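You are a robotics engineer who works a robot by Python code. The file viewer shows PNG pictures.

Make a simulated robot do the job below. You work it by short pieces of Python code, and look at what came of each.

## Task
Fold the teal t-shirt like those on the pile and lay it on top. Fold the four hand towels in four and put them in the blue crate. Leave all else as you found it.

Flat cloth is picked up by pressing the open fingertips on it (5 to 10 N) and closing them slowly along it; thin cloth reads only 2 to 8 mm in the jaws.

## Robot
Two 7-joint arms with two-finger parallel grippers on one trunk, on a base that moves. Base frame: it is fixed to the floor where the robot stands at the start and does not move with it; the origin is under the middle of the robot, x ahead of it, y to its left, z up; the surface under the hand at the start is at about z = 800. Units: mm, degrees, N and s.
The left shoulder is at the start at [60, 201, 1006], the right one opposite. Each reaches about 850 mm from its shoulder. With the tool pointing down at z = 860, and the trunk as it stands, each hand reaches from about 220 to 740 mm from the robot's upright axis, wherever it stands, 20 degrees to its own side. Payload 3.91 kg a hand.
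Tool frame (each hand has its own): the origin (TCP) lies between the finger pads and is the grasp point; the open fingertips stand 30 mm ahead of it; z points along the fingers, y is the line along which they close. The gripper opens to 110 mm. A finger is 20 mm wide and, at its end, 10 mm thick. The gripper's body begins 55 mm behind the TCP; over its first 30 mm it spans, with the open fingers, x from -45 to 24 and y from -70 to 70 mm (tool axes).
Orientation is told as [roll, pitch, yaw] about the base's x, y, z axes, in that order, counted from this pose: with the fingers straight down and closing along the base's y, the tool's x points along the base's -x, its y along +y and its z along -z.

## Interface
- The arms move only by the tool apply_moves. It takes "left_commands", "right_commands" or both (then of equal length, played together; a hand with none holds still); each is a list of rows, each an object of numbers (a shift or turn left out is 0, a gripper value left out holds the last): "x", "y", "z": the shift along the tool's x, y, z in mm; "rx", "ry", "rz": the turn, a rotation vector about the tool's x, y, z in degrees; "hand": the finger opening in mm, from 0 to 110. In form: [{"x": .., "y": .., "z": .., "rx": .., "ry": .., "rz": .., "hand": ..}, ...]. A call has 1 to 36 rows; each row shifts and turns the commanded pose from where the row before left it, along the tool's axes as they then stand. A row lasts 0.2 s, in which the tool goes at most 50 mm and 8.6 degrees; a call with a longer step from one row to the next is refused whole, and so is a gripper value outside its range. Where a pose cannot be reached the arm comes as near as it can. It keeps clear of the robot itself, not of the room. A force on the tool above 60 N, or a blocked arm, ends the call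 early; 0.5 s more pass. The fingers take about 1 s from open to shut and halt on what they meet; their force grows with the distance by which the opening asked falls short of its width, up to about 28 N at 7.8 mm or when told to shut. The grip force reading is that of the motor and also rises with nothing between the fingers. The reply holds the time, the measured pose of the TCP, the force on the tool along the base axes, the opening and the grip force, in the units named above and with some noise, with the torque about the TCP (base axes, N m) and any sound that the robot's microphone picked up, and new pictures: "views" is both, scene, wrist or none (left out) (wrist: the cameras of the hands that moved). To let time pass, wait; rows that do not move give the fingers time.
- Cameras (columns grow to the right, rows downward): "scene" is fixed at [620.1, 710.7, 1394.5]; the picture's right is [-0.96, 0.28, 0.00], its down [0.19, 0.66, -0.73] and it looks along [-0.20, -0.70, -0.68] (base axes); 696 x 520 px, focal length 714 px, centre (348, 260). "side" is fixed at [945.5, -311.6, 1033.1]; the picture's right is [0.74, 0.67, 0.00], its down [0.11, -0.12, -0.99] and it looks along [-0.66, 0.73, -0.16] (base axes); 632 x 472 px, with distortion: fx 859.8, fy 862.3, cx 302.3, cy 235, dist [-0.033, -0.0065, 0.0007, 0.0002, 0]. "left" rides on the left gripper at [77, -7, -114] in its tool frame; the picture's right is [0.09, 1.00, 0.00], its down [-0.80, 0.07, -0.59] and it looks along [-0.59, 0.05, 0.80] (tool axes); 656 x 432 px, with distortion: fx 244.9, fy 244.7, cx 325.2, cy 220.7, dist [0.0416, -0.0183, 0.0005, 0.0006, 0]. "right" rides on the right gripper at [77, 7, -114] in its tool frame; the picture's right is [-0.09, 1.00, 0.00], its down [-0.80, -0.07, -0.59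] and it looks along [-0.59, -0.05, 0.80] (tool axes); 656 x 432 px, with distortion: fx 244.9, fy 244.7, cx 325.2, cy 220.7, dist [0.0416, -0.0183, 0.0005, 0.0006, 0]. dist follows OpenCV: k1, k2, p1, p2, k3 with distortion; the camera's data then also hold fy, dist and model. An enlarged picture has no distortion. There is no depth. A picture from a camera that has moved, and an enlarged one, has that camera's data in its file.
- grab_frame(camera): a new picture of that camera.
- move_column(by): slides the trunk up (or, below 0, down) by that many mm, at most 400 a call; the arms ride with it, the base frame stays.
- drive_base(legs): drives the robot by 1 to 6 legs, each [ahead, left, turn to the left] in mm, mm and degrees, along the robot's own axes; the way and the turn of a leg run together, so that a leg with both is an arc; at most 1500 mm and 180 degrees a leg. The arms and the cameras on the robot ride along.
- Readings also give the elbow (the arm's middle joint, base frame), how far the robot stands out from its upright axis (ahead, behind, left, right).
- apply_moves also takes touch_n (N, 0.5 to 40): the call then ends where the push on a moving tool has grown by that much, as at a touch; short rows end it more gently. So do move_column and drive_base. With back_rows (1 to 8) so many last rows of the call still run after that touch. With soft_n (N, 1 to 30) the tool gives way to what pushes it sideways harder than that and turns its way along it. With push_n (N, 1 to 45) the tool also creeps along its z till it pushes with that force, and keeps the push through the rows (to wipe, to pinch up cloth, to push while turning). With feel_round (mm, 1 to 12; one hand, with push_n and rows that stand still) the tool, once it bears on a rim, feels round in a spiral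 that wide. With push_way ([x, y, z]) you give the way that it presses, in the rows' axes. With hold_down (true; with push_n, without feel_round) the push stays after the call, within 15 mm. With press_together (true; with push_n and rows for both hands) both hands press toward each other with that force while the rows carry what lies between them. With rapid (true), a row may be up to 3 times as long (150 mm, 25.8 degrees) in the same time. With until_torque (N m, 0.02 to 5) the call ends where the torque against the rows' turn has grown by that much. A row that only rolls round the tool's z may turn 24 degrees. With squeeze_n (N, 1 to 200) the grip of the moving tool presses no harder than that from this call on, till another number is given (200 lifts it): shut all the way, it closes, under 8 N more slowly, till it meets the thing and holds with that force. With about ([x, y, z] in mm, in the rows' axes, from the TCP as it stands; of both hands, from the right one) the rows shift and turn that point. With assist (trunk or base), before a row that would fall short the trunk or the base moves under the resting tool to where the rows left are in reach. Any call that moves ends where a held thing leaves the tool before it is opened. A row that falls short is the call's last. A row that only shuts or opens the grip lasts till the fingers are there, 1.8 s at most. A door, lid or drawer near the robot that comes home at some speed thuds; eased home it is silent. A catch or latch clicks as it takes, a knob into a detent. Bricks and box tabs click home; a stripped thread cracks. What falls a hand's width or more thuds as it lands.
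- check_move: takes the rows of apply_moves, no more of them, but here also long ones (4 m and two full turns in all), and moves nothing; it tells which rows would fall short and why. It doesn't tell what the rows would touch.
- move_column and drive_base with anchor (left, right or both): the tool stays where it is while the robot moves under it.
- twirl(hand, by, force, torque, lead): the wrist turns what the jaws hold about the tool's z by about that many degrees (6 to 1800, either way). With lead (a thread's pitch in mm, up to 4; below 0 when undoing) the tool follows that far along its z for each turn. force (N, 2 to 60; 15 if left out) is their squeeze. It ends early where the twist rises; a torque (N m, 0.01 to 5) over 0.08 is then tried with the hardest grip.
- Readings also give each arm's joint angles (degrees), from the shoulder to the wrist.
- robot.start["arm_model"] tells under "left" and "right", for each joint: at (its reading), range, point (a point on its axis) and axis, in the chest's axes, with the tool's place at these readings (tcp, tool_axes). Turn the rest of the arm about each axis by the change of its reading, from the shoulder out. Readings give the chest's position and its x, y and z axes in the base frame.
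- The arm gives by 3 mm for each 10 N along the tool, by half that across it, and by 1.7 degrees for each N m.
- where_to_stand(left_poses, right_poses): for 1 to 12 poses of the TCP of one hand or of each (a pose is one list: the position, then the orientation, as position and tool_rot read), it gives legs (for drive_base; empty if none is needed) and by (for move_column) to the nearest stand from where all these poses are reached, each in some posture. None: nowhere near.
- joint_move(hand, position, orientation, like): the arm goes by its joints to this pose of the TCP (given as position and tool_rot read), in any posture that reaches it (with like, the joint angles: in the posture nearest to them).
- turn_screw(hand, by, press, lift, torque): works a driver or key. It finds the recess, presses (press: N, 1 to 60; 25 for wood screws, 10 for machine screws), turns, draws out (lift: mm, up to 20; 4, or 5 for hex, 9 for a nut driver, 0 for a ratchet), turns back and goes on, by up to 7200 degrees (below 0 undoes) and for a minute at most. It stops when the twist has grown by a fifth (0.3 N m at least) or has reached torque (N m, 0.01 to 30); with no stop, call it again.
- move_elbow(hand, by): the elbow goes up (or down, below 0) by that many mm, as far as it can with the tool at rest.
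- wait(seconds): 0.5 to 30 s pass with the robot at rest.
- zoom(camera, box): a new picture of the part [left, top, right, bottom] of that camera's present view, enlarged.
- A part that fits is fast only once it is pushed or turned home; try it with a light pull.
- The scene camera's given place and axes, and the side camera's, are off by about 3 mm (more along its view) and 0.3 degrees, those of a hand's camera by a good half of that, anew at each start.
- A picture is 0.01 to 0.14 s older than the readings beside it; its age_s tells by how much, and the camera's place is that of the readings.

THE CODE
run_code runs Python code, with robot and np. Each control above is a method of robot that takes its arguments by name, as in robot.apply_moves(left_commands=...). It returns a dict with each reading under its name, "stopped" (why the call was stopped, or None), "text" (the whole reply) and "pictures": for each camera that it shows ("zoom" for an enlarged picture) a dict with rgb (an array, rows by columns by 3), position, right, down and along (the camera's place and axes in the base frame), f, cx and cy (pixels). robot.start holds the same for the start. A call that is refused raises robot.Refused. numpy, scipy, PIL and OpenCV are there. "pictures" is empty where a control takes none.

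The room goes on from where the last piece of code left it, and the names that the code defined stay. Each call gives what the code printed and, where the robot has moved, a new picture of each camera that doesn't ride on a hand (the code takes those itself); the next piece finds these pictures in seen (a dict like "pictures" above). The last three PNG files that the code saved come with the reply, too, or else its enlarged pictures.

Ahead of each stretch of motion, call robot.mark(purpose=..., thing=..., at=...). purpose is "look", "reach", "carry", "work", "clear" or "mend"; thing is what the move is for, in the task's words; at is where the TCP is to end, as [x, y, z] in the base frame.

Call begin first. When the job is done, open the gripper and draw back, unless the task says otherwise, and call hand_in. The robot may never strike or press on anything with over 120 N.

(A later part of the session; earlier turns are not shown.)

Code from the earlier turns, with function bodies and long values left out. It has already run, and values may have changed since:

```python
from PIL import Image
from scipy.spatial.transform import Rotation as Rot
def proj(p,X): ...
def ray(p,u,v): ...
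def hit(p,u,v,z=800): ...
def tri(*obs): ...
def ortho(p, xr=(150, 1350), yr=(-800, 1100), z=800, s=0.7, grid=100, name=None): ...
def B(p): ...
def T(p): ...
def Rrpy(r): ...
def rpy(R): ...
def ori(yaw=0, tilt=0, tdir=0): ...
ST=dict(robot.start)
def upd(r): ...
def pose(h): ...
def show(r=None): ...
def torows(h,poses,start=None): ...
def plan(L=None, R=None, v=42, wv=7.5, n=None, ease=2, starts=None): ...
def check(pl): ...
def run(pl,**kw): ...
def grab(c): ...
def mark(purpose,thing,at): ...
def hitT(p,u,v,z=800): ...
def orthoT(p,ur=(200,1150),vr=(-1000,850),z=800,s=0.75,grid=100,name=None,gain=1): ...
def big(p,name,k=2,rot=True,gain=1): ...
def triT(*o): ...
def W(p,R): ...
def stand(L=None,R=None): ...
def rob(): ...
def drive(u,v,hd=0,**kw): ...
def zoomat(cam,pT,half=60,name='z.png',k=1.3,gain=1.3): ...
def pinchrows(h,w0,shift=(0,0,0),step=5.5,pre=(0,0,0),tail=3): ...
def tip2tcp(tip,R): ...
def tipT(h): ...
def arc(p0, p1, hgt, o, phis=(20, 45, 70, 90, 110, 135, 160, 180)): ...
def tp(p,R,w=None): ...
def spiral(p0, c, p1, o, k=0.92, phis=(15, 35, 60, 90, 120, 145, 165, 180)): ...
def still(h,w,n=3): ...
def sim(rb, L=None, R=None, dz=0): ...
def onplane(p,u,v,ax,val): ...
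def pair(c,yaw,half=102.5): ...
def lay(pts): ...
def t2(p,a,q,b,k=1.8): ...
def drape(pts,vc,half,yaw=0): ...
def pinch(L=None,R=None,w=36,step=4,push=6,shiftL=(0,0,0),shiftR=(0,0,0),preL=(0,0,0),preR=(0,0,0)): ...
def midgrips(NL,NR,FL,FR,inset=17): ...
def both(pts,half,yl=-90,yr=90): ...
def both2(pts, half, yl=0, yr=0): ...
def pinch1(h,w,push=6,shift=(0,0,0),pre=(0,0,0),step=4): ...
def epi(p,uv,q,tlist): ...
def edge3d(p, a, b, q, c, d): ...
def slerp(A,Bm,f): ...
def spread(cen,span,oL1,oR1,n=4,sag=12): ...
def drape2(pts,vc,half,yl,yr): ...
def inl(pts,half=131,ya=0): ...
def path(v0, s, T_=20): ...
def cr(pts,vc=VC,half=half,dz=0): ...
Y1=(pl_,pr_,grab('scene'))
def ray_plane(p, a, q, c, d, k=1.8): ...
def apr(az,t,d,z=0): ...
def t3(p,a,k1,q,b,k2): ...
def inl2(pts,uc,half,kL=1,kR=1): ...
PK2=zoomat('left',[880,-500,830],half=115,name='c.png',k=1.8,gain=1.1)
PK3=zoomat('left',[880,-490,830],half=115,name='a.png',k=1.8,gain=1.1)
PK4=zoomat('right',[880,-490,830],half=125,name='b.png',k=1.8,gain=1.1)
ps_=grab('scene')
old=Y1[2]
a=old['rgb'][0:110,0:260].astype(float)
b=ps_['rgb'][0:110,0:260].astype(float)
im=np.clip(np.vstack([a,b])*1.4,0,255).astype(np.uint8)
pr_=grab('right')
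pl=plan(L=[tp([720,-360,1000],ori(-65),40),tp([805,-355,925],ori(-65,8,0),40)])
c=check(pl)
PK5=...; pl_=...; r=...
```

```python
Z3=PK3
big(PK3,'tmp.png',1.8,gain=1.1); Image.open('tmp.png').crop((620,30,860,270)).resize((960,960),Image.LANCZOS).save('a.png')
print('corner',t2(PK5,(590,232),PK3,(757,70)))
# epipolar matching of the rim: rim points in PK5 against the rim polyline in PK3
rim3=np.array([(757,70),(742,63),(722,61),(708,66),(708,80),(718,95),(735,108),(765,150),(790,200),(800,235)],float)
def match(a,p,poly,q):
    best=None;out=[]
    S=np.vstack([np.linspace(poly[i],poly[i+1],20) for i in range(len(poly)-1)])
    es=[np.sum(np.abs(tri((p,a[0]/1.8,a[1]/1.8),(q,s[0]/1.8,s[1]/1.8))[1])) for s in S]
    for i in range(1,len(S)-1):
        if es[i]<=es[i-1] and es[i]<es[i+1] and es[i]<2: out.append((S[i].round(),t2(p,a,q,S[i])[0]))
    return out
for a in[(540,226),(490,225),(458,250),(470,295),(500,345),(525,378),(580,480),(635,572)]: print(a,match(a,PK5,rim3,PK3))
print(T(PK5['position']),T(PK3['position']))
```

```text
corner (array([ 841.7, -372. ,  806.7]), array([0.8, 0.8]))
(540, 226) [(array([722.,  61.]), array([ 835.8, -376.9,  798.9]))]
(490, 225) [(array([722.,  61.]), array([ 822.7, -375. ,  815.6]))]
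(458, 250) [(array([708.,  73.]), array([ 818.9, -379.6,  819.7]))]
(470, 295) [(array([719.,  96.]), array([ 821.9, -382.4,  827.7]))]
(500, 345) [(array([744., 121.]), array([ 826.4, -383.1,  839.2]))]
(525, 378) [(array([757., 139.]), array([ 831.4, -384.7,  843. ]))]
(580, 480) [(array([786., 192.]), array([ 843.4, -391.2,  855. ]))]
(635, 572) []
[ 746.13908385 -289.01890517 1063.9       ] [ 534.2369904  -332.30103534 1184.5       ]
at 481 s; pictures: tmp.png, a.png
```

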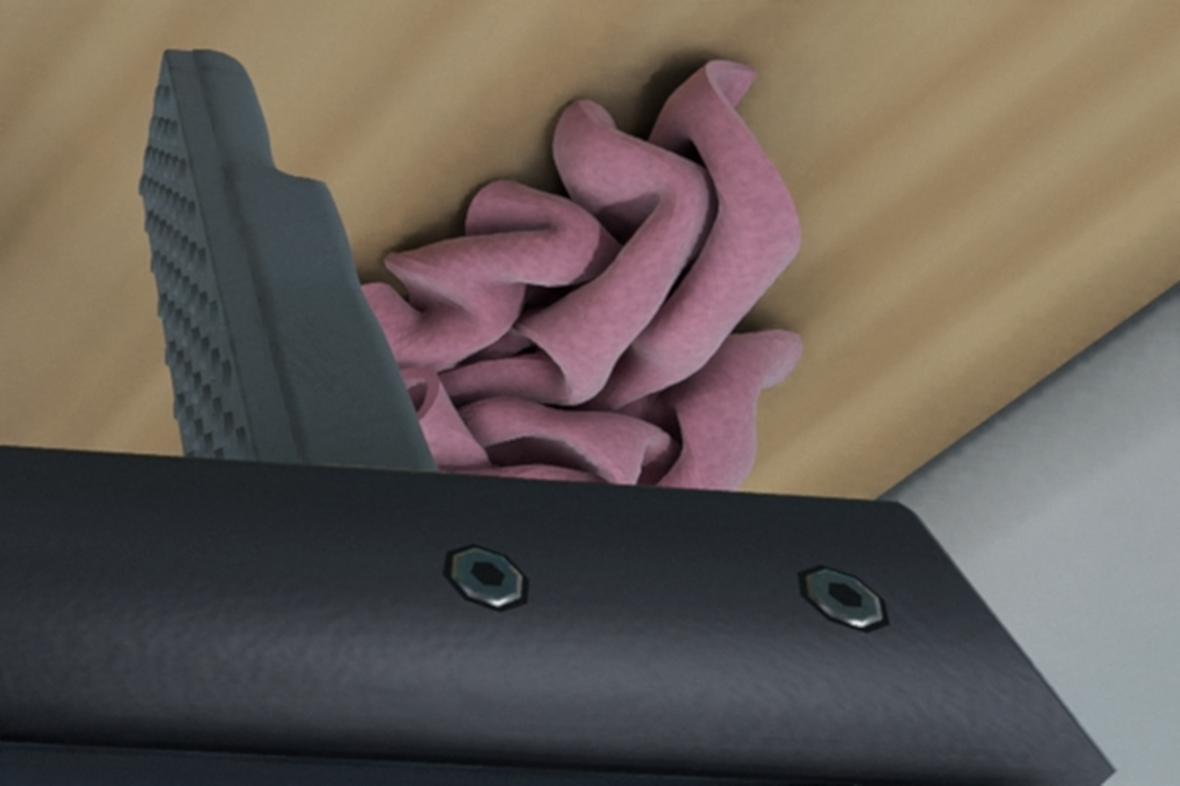

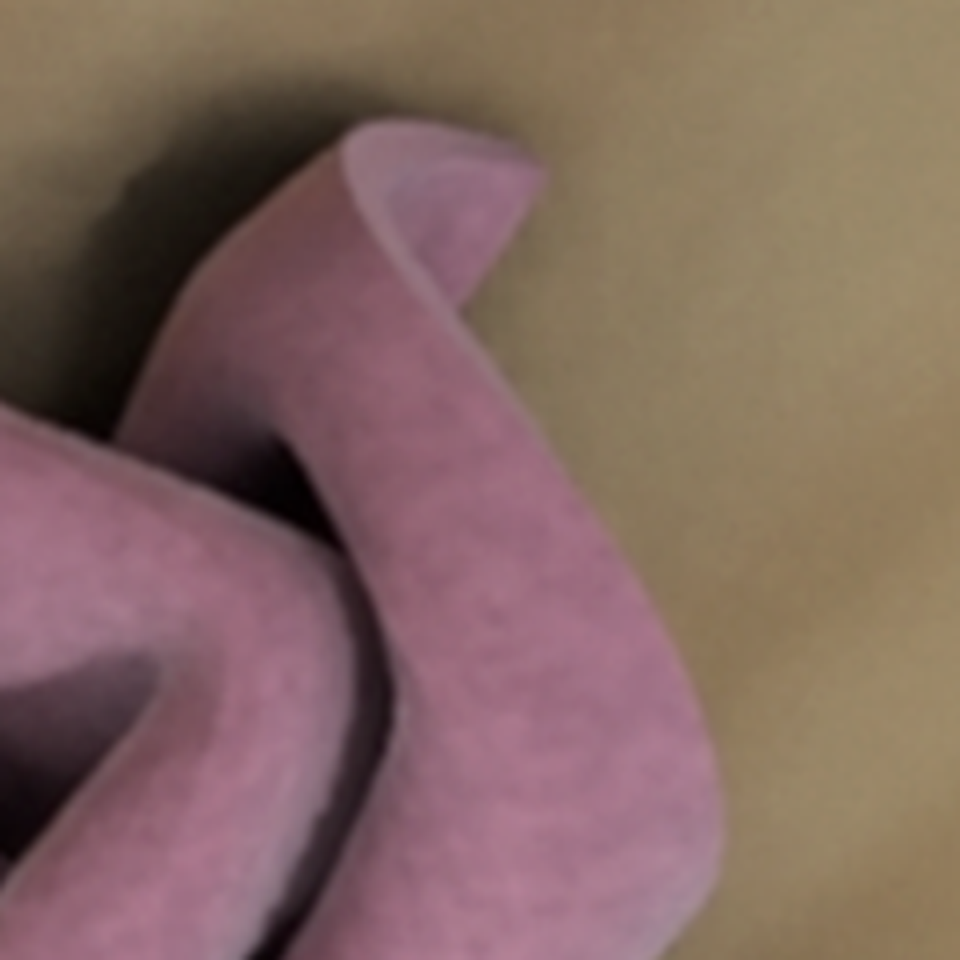

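```python
print('neighbour tip',t2(PK5,(280,310),PK3,(583,100)),t2(PK5,(375,385),PK3,(617,128)))
print('wall bulge',t2(PK5,(408,320),PK3,(668,98)),t2(PK5,(425,405),PK3,(650,138)))
print('hump',[hitT(PK5,655/1.8,520/1.8,z).round() for z in(810,825,840)],[hitT(PK5,540/1.8,380/1.8,z).round() for z in(805,815)])
orthoT(PK5,(760,900),(-470,-340),z=812,s=6.5,grid=10,name='a.png',gain=1.2)
orthoT(PK3,(760,900),(-470,-340),z=812,s=6.5,grid=10,name='b.png',gain=1.2)
```

```text
neighbour tip (array([ 801.2, -408.9,  805.9]), array([0.5, 0.5])) (array([ 821.3, -412.9,  805. ]), array([1.7, 1.7]))
wall bulge (array([ 817.2, -393.7,  817.9]), array([1.3, 1.3])) (array([ 828.8, -408.9,  812. ]), array([2., 2.]))
hump [array([ 882., -414.,  810.]), array([ 874., -407.,  825.]), array([ 866., -400.,  840.])] [array([ 849., -400.,  805.]), array([ 845., -396.,  815.])]
at 481 s; pictures: a.png, b.png
```

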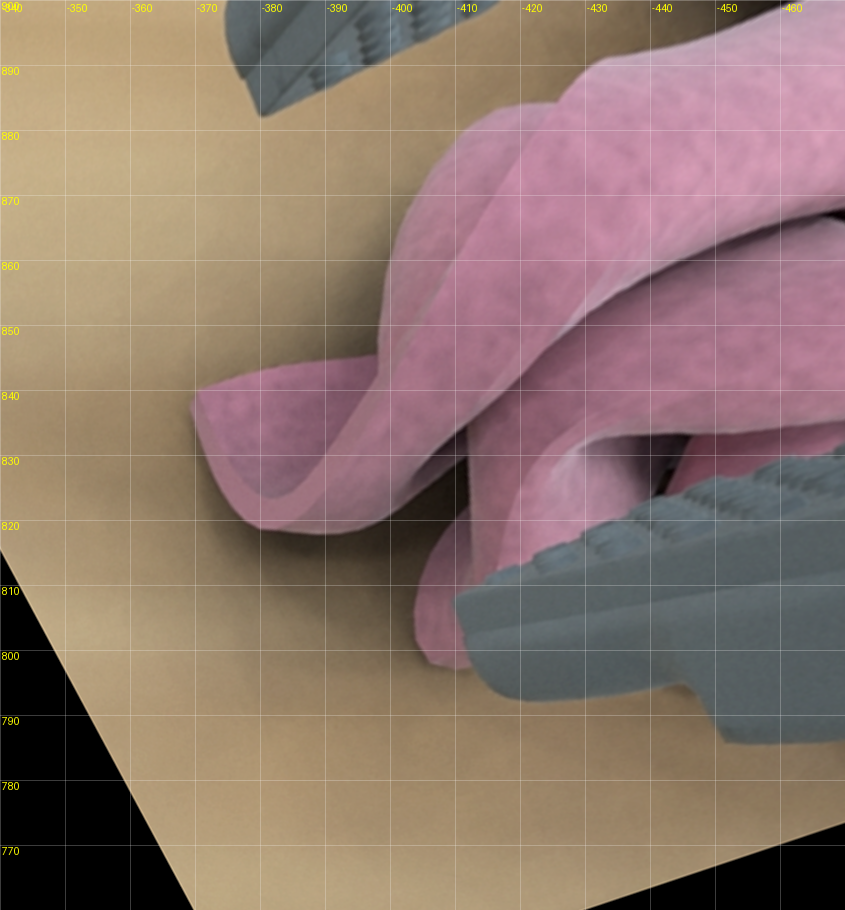

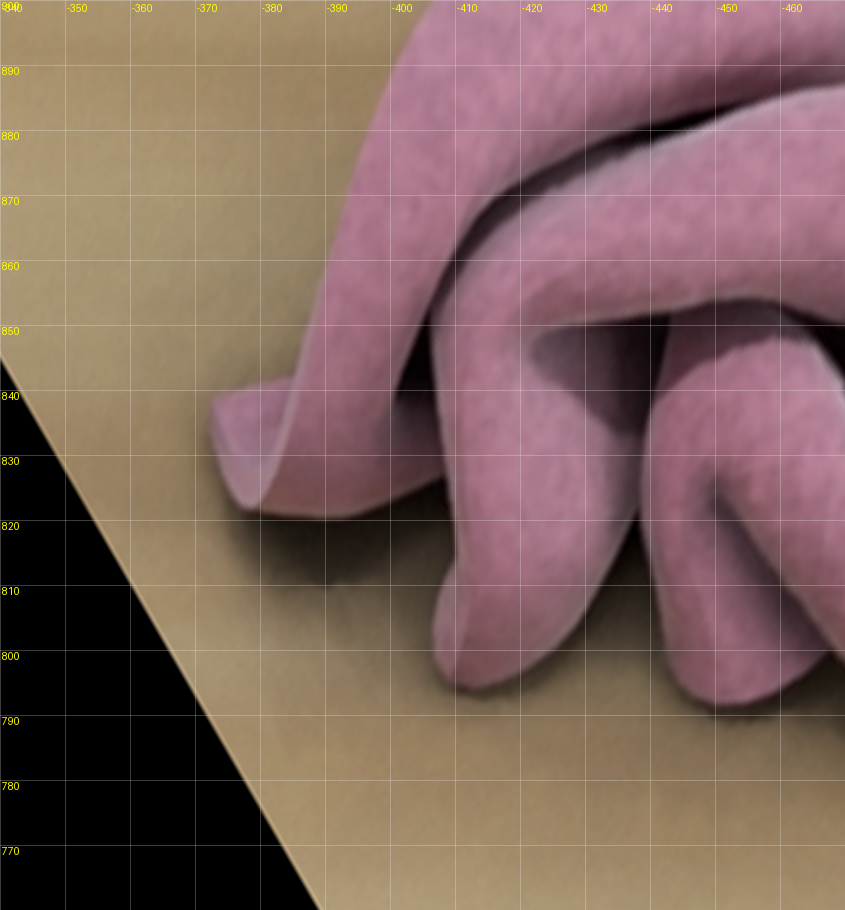

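```python
oG=ori(-90,45,-90);Gt=np.array([828,-392,817.])
Lw=[tp(Gt+[-4,50,50],ori(-85,38,-90),44),tp(Gt+[0,24,16],oG,44),tp(Gt,oG,44)]
pl=plan(L=Lw,v=22,ease=2);c=check(pl)
if 'every row' in c['text']:
    mark('reach','pink hand towel',[828,-371,838])
    r=run(pl); show(r)
    zl=zoomat('left',tipT('left'),half=80,name='a.png',k=1.6,gain=1.2)
```

```text
11 rows: every row is in reach
left T [ 829.2 -370.1  837.6] rpyT [  0.2 -44.8 -90. ] F [ 0.2 -0.5 -0.9] w 43.4 gf 0.1 q [22.0, 100.2, 83.0, 27.6, -63.3, 76.1, -89.8] elb [ 523. -173. 1036.]
right T [ 563.  -607.7 1070.1] rpyT [-0.   0.1 70.3] F [-0.1  0.1  0. ] w 35.7 gf 0.1 q [-62.6, 34.8, -60.2, 108.9, 11.9, 55.1, -70.5] elb [ 304. -606. 1454.]
t 483.4 robot [ 157.1 -473.8] -0.1 chest z 1134.5 [730.0, 290.0, 370.0, 300.0]
at 483 s; pictures: scene, side, a.png
```

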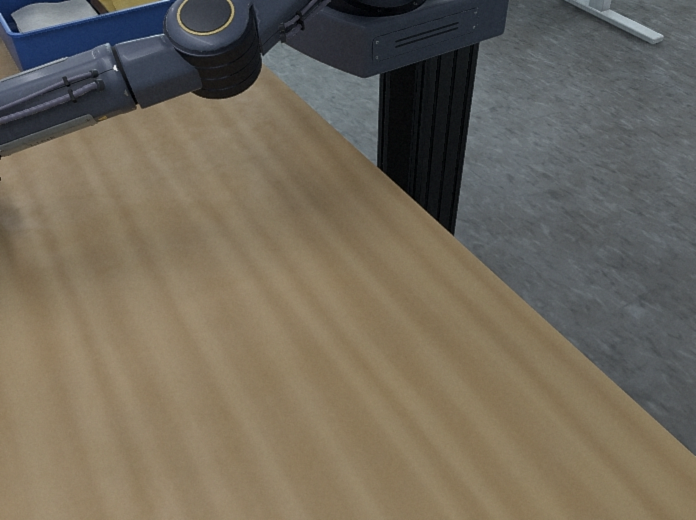

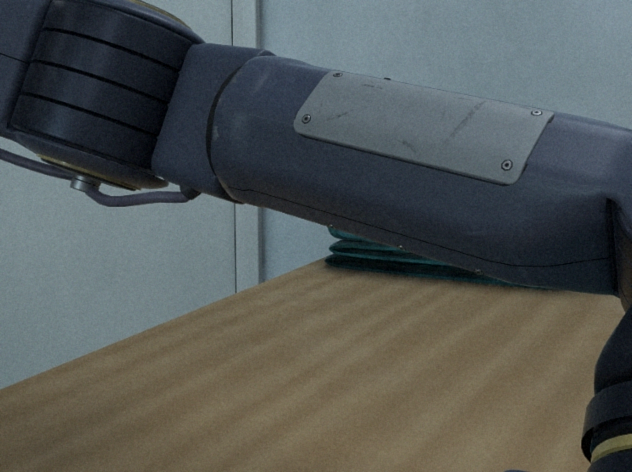

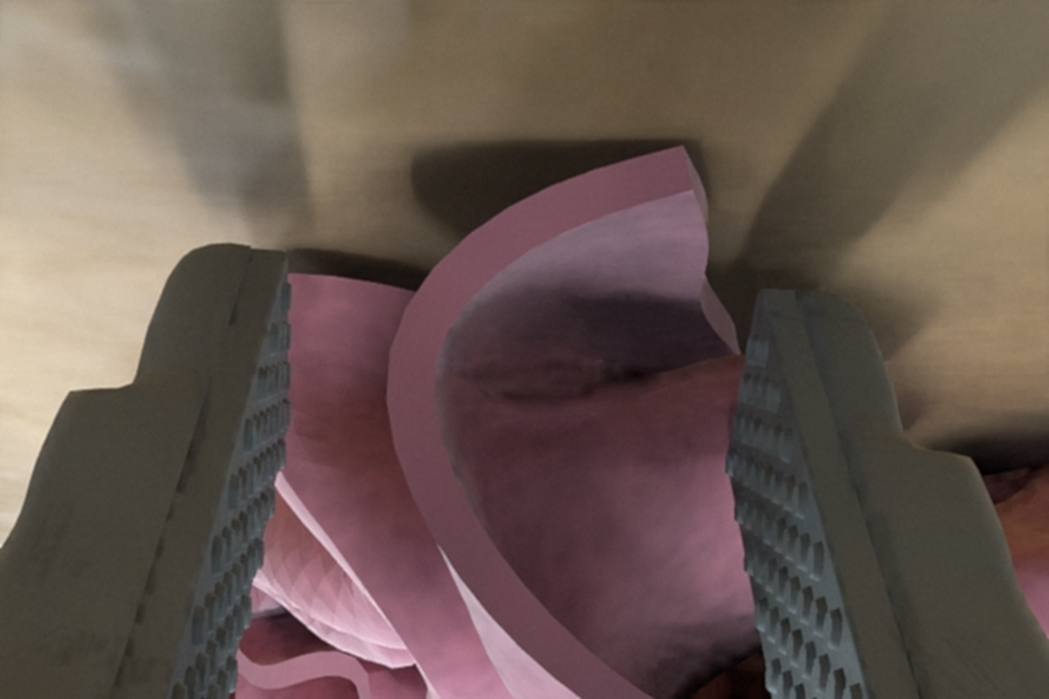

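```python
mark('work','pink hand towel',[826,-371,838])
d=pose('left')[1].T@B([-2,-1,0])
r=run({'left':[dict(x=float(d[0]),y=float(d[1]),z=float(d[2]),hand=24.),dict(x=float(d[0]),y=float(d[1]),z=float(d[2]),hand=12.),dict(hand=0.),dict(x=0.),dict(x=0.)]}); show(r)
zl=zoomat('left',tipT('left'),half=80,name='a.png',k=1.6,gain=1.2)
for o_ in [ori(-90,58,0),ori(-60,58,-20),ori(-90,45,0)]:
    c=check(plan(L=[tp([810,-400,950],ori(-90,35,-80)),tp([770,-420,1200],slerp(ori(-90,30,-50),o_,.5)),tp([710,-440,1410],o_)],v=32,wv=6))
```

```text
left T [ 825.5 -372.1  837.8] rpyT [  0.1 -45.  -90. ] F [-0.1 -0.5 -0.8] w 4.5 gf 28.3 q [23.1, 100.1, 82.7, 30.1, -63.3, 75.4, -88.6] elb [ 520. -167. 1034.]
right T [ 563.  -607.7 1070.1] rpyT [-0.   0.1 70.3] F [-0.2  0.1  0. ] w 35.7 gf 0.0 q [-62.6, 34.9, -60.2, 108.9, 11.9, 55.1, -70.5] elb [ 304. -606. 1454.]
t 485.8 robot [ 157.1 -473.8] -0.1 chest z 1134.5 [730.0, 290.0, 370.0, 300.0]
22 rows: every row is in reach
22 rows: every row is in reach
22 rows: every row is in reach
at 486 s; pictures: scene, side, a.png
```

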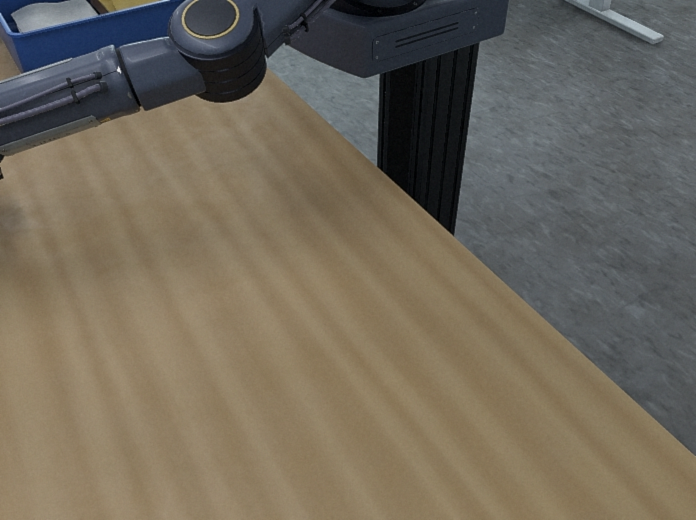

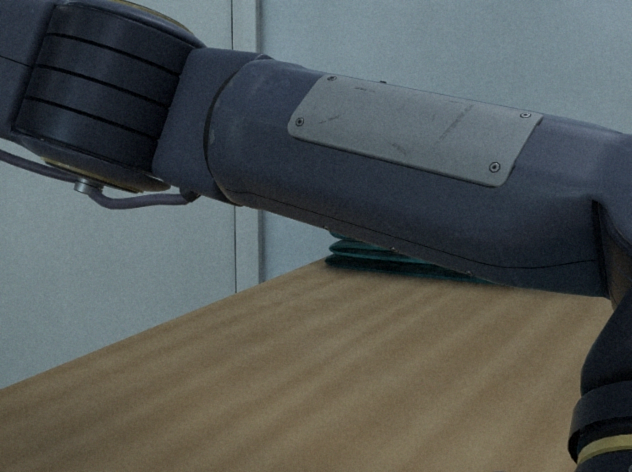

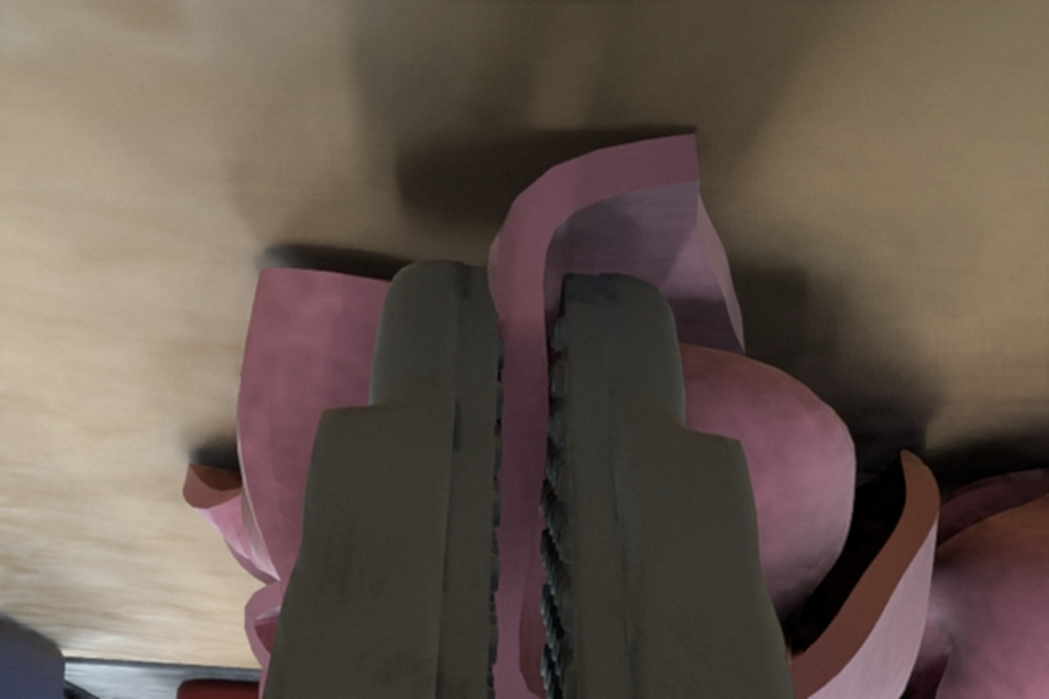

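```python
o_=ori(-90,58,0)
Lw=[tp([815,-405,950],ori(-90,35,-80)),tp([785,-420,1200],slerp(ori(-90,30,-50),o_,.5)),tp([705,-440,1410],o_)]
Rw=[tp([575,-660,1055],ori(78,12,90),44),tp([610,-740,1070],ori(86,28,90),44),tp([640,-770,1070],ori(90,42,90),44)]
pl=plan(L=Lw,R=Rw,v=32,wv=6);c=check(pl)
if 'every row' in c['text']:
    mark('carry','pink hand towel',[672,-6,1426])
    r=run(pl); show(r)
    if ST['left_grip_width']>2:
        r=drive(148,-40,0); show(r)
        pr_=grab('right'); big(pr_,'a.png',1.6); pl_=grab('left'); big(pl_,'b.png',1.6)
```

```text
22 rows: every row is in reach
left T [ 677.  -441.5 1425.2] rpyT [ 58.1  -0.1 -90. ] F [0.1 0.3 0.1] w 4.2 gf 28.1 q [0.2, 35.5, 80.6, 74.8, -95.3, 89.4, -31.5] elb [ 410. -175. 1397.]
right T [ 639.7 -790.2 1092.2] rpyT [ -0.2 -42.   90.2] F [-0.3 -0.7 -0.4] w 43.8 gf 0.0 q [0.4, 35.9, -40.5, 78.5, 39.6, 88.9, -134.5] elb [ 413. -768. 1395.]
t 491.4 robot [ 157.1 -473.8] -0.1 chest z 1138.4 [560.0, 290.0, 360.0, 520.0]
left T [ 667.1   -8.8 1425.2] rpyT [ 58.2   0.2 -89.9] F [0.2 0.3 0. ] w 4.2 gf 27.3 q [0.0, 35.5, 80.4, 74.7, -95.4, 89.5, -31.7] elb [ 401.  257. 1397.]
right T [ 629.7 -357.3 1092.3] rpyT [ -0.3 -42.   90.2] F [-0.3 -0.6 -0.2] w 43.8 gf 0.0 q [0.4, 35.9, -40.5, 78.5, 39.6, 88.9, -134.5] elb [ 403. -335. 1395.]
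t 494.4 robot [144.2 -40. ] 0.2 chest z 1138.4 [560.0, 290.0, 360.0, 520.0]
at 495 s; pictures: scene, side, a.png, b.png
```

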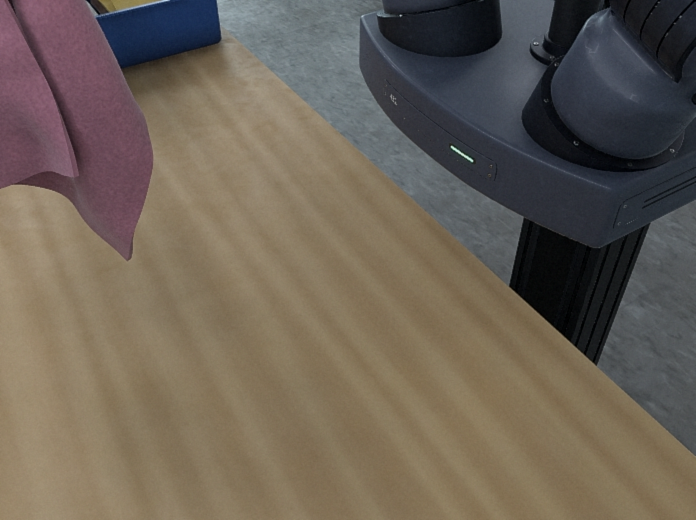

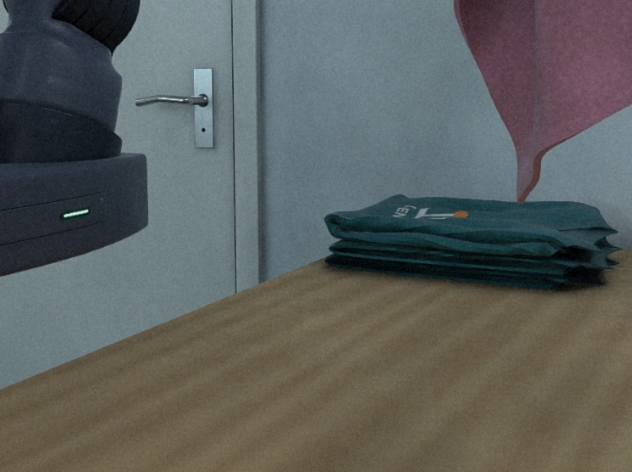

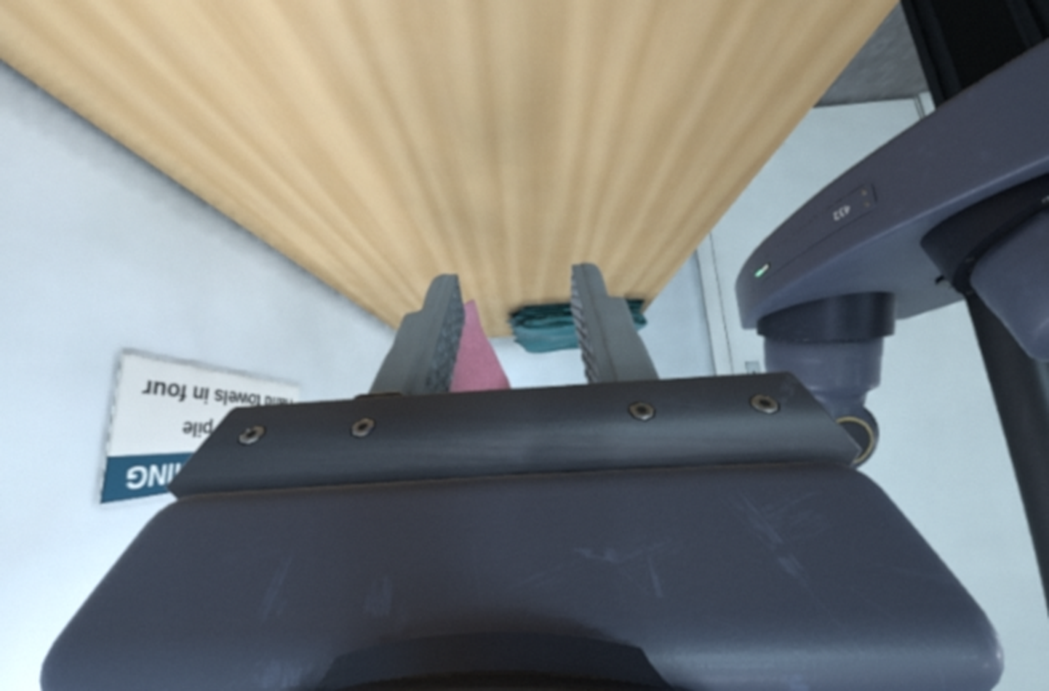

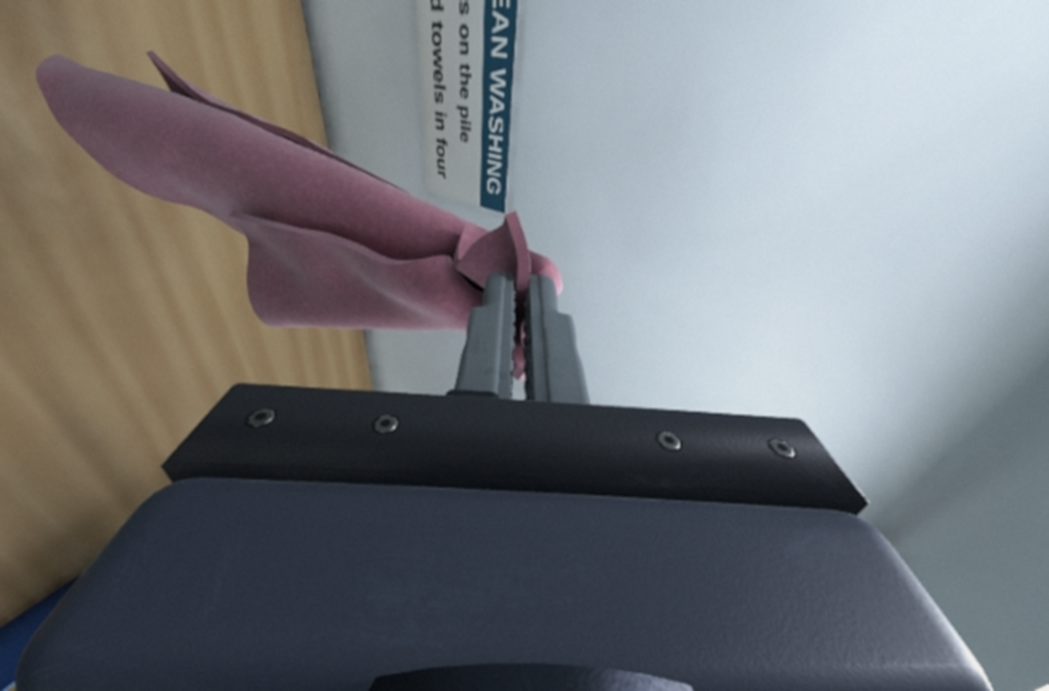

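```python
zs=zoomat('scene',[720,20,1040],half=150,name='a.png',k=1.7,gain=1.6)
zd=zoomat('side',[720,0,1030],half=150,name='b.png',k=1.8,gain=1.7)
zl=zoomat('left',[700,20,1250],half=190,name='c.png',k=2,gain=1.5)
```

```text
at 500 s; pictures: a.png, b.png, c.png
```

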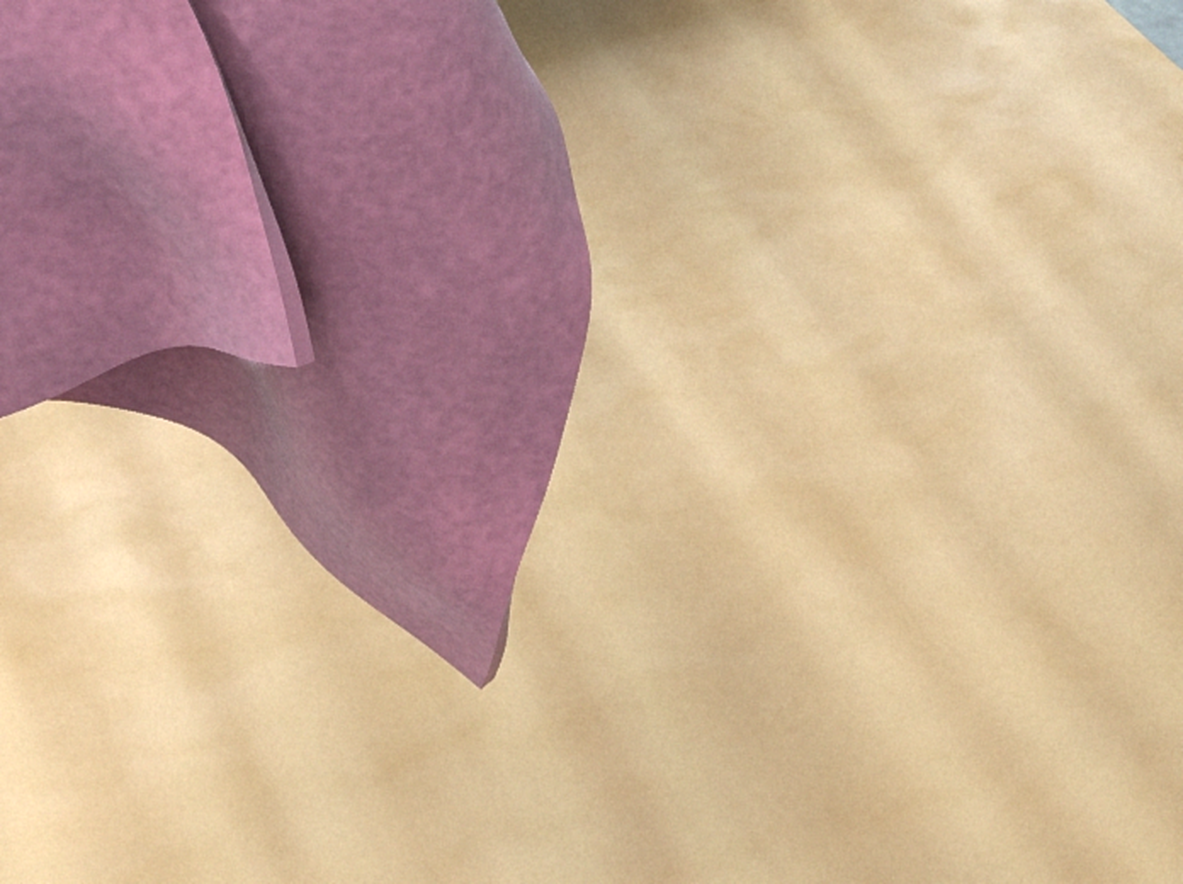

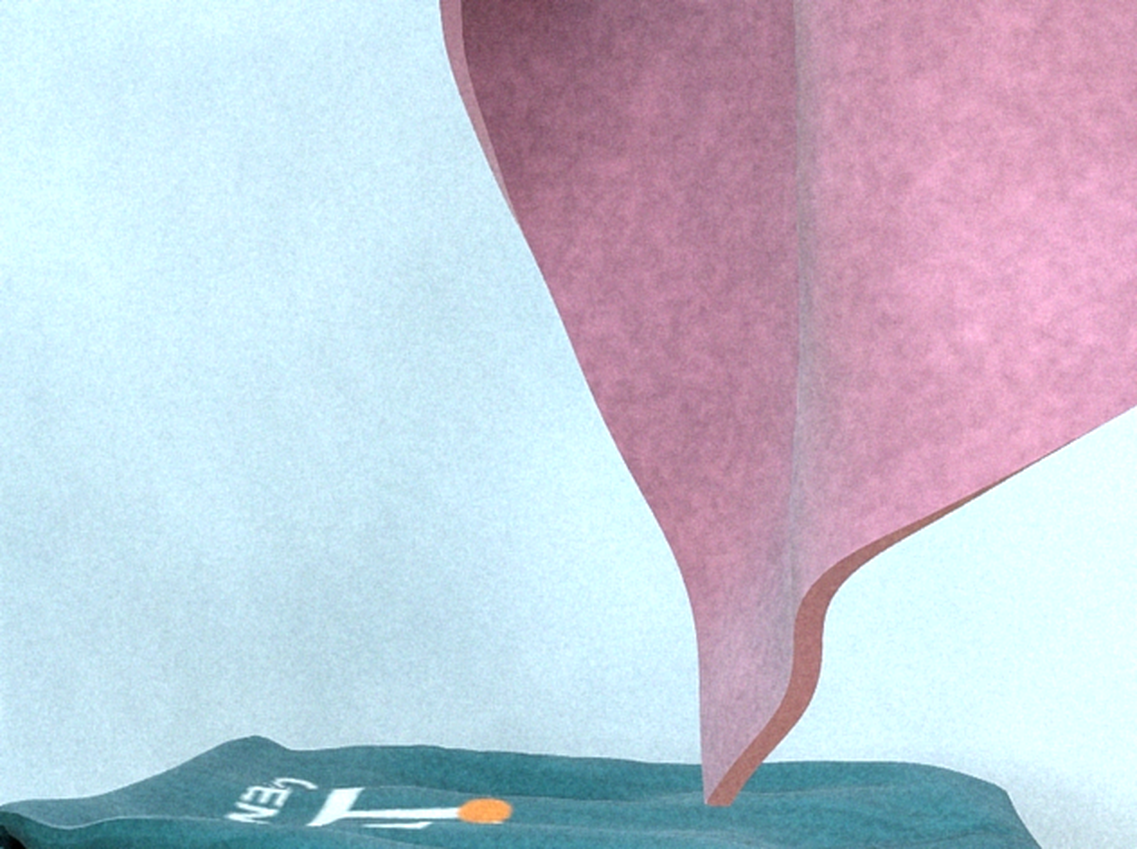

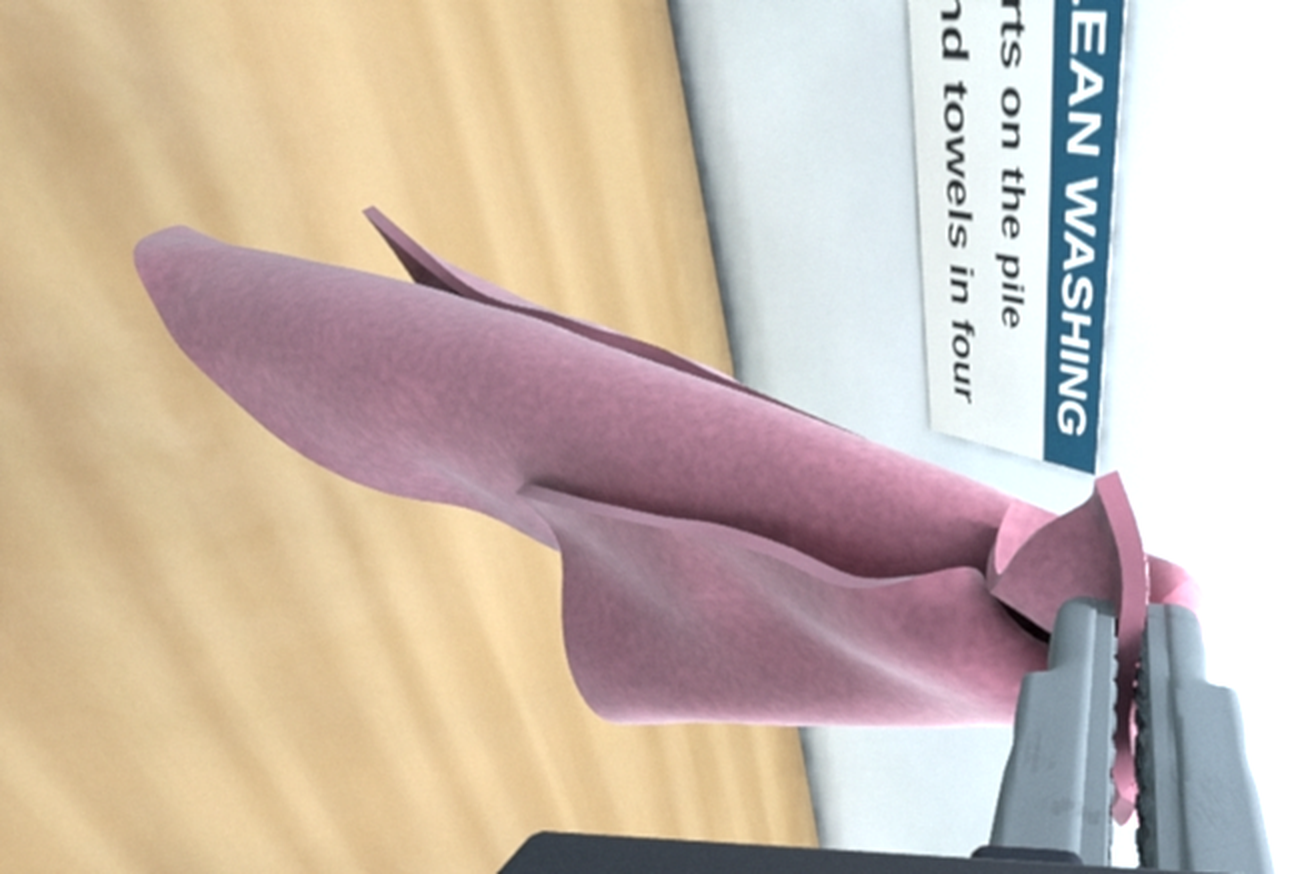

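```python
tl=tipT('left');print(tl)
D,e=t3(zs,(485,685),1.7,zd,(718,805),1.8);print('D',D,e,np.linalg.norm(D-tl))
Cc,e=t3(zs,(303,363),1.7,zl,(368,208),2);print('C',Cc,e,np.linalg.norm(Cc-tl))
print('bulge',t3(zs,(591,280),1.7,zl,(150,240),2))
print('camera',T(zl['position']))
for d in(200,250,300,350):
    X=T(np.array(zl['position'])+d*ray(zl,530/2,487/2));print(d,X.round(),np.linalg.norm(X-tl).round())
zg=zoomat('left',tl+[15,0,-25],half=70,name='a.png',k=1.8,gain=1.6)
ps_=grab('scene');big(ps_,'b.png',1.6,gain=1.4)
```

```text
[ 692.6195461    -8.6738964  1409.39142245]
D [709.8   6.2 957. ] [0.5 0.5] 452.9618084276928
C [ 727.5   31.2 1069.9] [1.7 1.7] 343.60005761621903
bulge (array([ 667.9,   21.7, 1062.7]), array([0.8, 0.8]))
camera [ 565.44532921   67.56855539 1480.9       ]
200 [ 643.    9. 1306.] 116.0
250 [ 662.   -6. 1262.] 150.0
300 [ 681.  -21. 1219.] 191.0
350 [ 701.  -35. 1175.] 236.0
at 502 s; pictures: a.png, b.png
```

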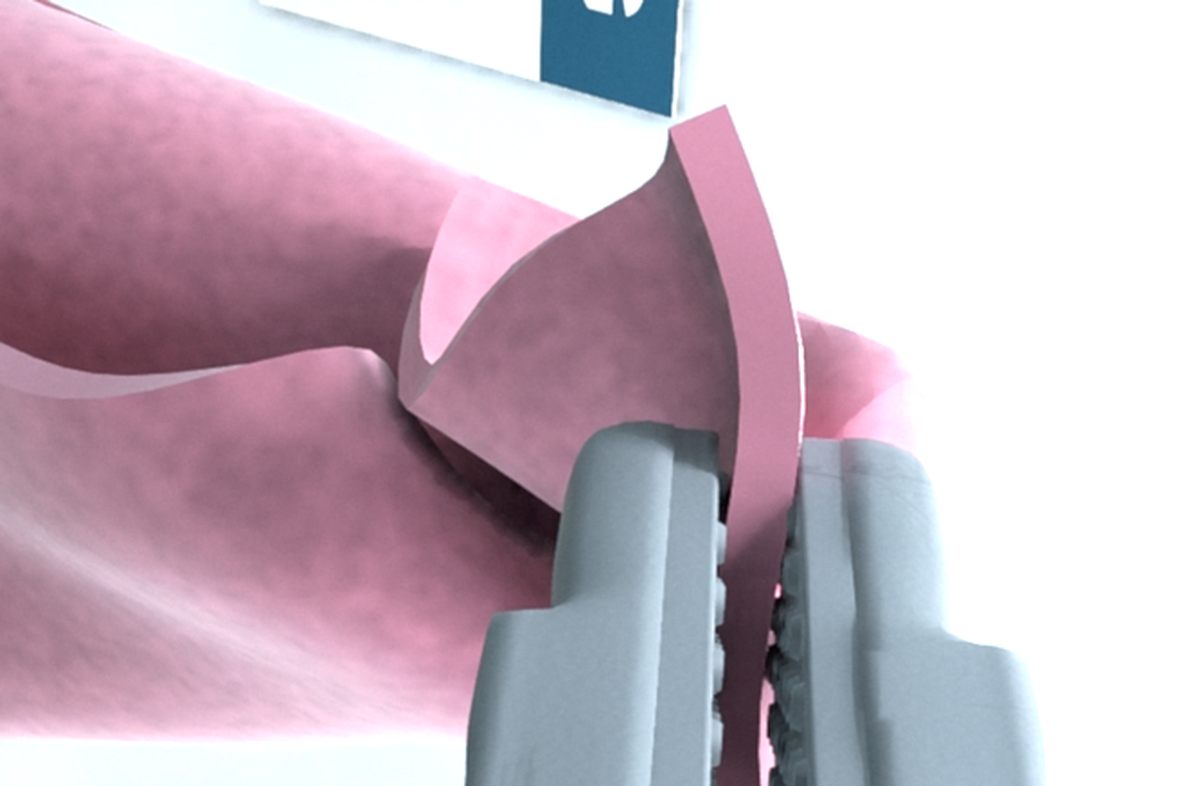

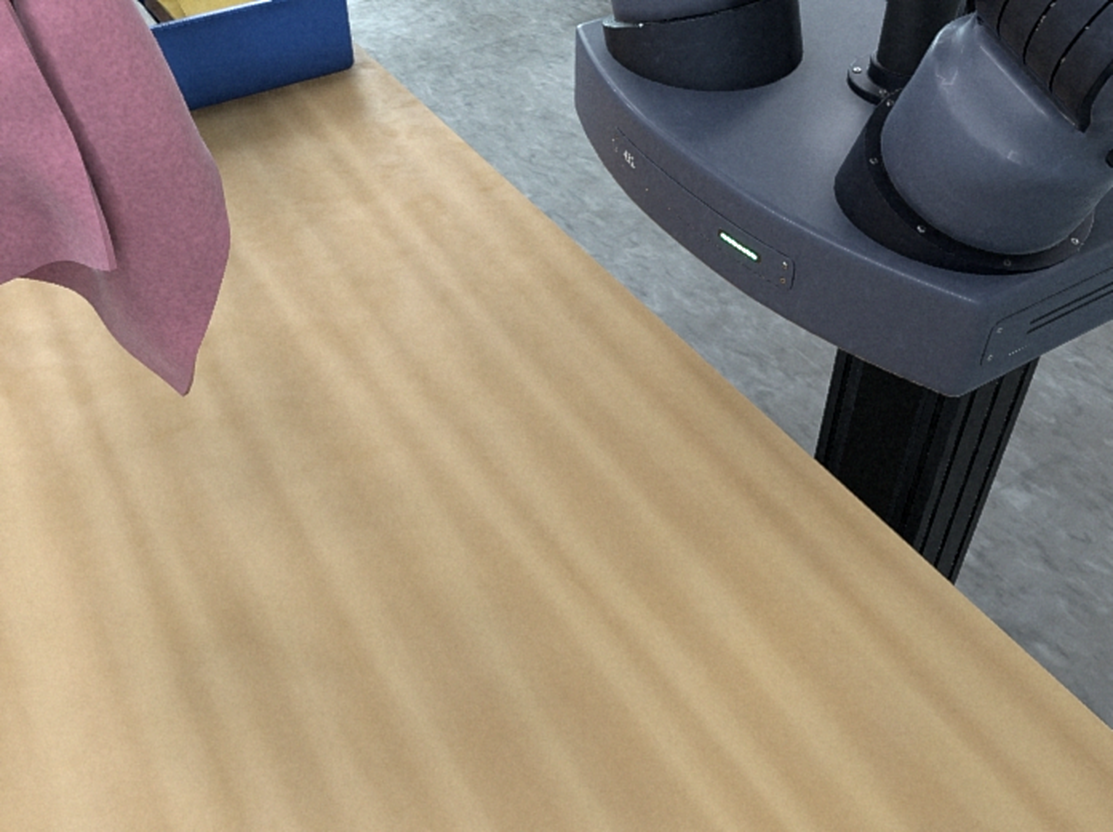

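```python
def rz(a): return Rot.from_euler('z',a,degrees=True).as_matrix()
relC=Cc-tl
for rot,tip,t in[(55,[760,60,1390],55),(70,[730,80,1390],52),(90,[710,110,1390],50),(90,[680,140,1380],50),(110,[660,140,1370],48)]:
    tip=np.array(tip,float);Cp=tip+rz(rot)@relC;az=rot-28;e=np.array([np.cos(np.radians(az)),np.sin(np.radians(az)),0])
    Lw=[tp((tl+tip)/2,ori(-90+rot/2,(58+t)/2,rot/2)),tp(tip,ori(-90+rot,t,rot)),tp(tip,ori(-90+rot,t,rot))]
    Rw=[tp((tipT('right')+Cp-e*160)/2,ori((90+az)/2,55,(90+az)/2)),tp(Cp-e*120+[0,0,30],ori(az,66,az)),tp(Cp+e*28+[0,0,18],ori(az,70,az))]
    print(rot,Cp.round(),end=' ');c=check(plan(L=Lw,R=Rw))
```

```text
55 [ 747.  111. 1051.] 16 rows: every row is in reach
70 [ 704.  126. 1051.] 16 rows: every row is in reach
90 [ 670.  145. 1051.] 18 rows: left hand would fall short: row 11, 12, 13 (row 11: joint 6 at its end (1 is at the shoulder); short by 3.0 mm and 2.0 degrees; no clear posture reaches the last pose from here; it does with the base 200.0 mm ahead and 0.0 to the left; it does with the tool turned by [24.0, -8.0, -16.0] degrees about the base axes; with assist the robot looks for a place from which the rows are in reach)
90 [ 640.  175. 1041.] 18 rows: every row is in reach
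110 [ 611.  159. 1031.] 21 rows: left hand would fall short: row 14, 15, 16 (row 14: joint 6 at its end (1 is at the shoulder); short by 10.0 mm and 6.0 degrees; no clear posture reaches the last pose from here; it does with the base 71.0 mm ahead and -71.0 to the left; it does with the tool turned by [26.0, 1.0, -16.0] degrees about the base axes; with assist the robot looks for a place from which the rows are in reach)
at 502 s; pictures: scene, side
```

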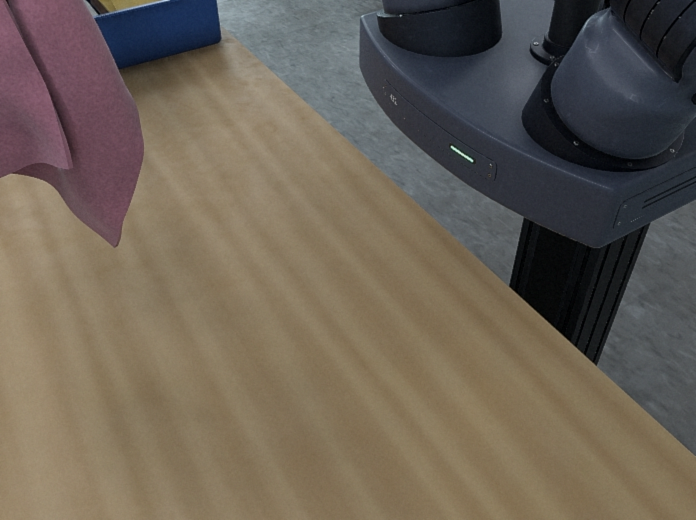

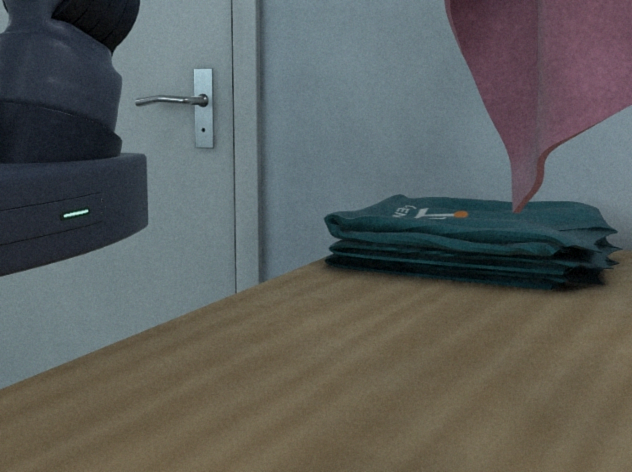

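```python
rot=70;tip=np.array([725,80,1375.]);t=50
Cp=tip+rz(rot)@relC;az=rot-28;e=np.array([np.cos(np.radians(az)),np.sin(np.radians(az)),0])
Lw=[tp((tl+tip)/2,ori(-90+rot/2,(58+t)/2,rot/2)),tp(tip,ori(-90+rot,t,rot))]
Rw=[tp([590,-170,1070],ori(66,55,66)),tp(Cp-e*170+[0,0,35],ori(az,66,az))]
pl=plan(L=Lw,R=Rw,v=26,wv=4.5,ease=4);c=check(pl)
if 'every row' in c['text']:
    mark('reach','pink hand towel',Cp-e*198+[0,0,47])
    r=run(pl); show(r)
    r=upd(robot.wait(seconds=2))
    pr_=grab('right'); big(pr_,'a.png',1.6,gain=1.2); pl_=grab('left'); big(pl_,'b.png',1.6,gain=1.2)
```

```text
20 rows: every row is in reach
left T [ 717.1   58.9 1393.9] rpyT [ 50.   -0.1 -20.1] F [-0.3  1.  -0.3] w 4.5 gf 28.5 q [-42.4, 63.5, -72.6, 6.6, -7.6, 115.1, -25.0] elb [ 429.   23. 1350.]
right T [ 552.4   -6.2 1082.8] rpyT [  0.3 -65.9  41.8] F [ 0.  -1.8 -0.5] w 43.8 gf 0.1 q [-58.6, 34.4, -34.2, 137.8, 160.6, 44.8, -171.1] elb [ 304. -182. 1456.]
t 509.1 robot [144.2 -40.1] 0.2 chest z 1137.9 [600.0, 290.0, 300.0, 300.0]
at 512 s; pictures: scene, side, a.png, b.png
```

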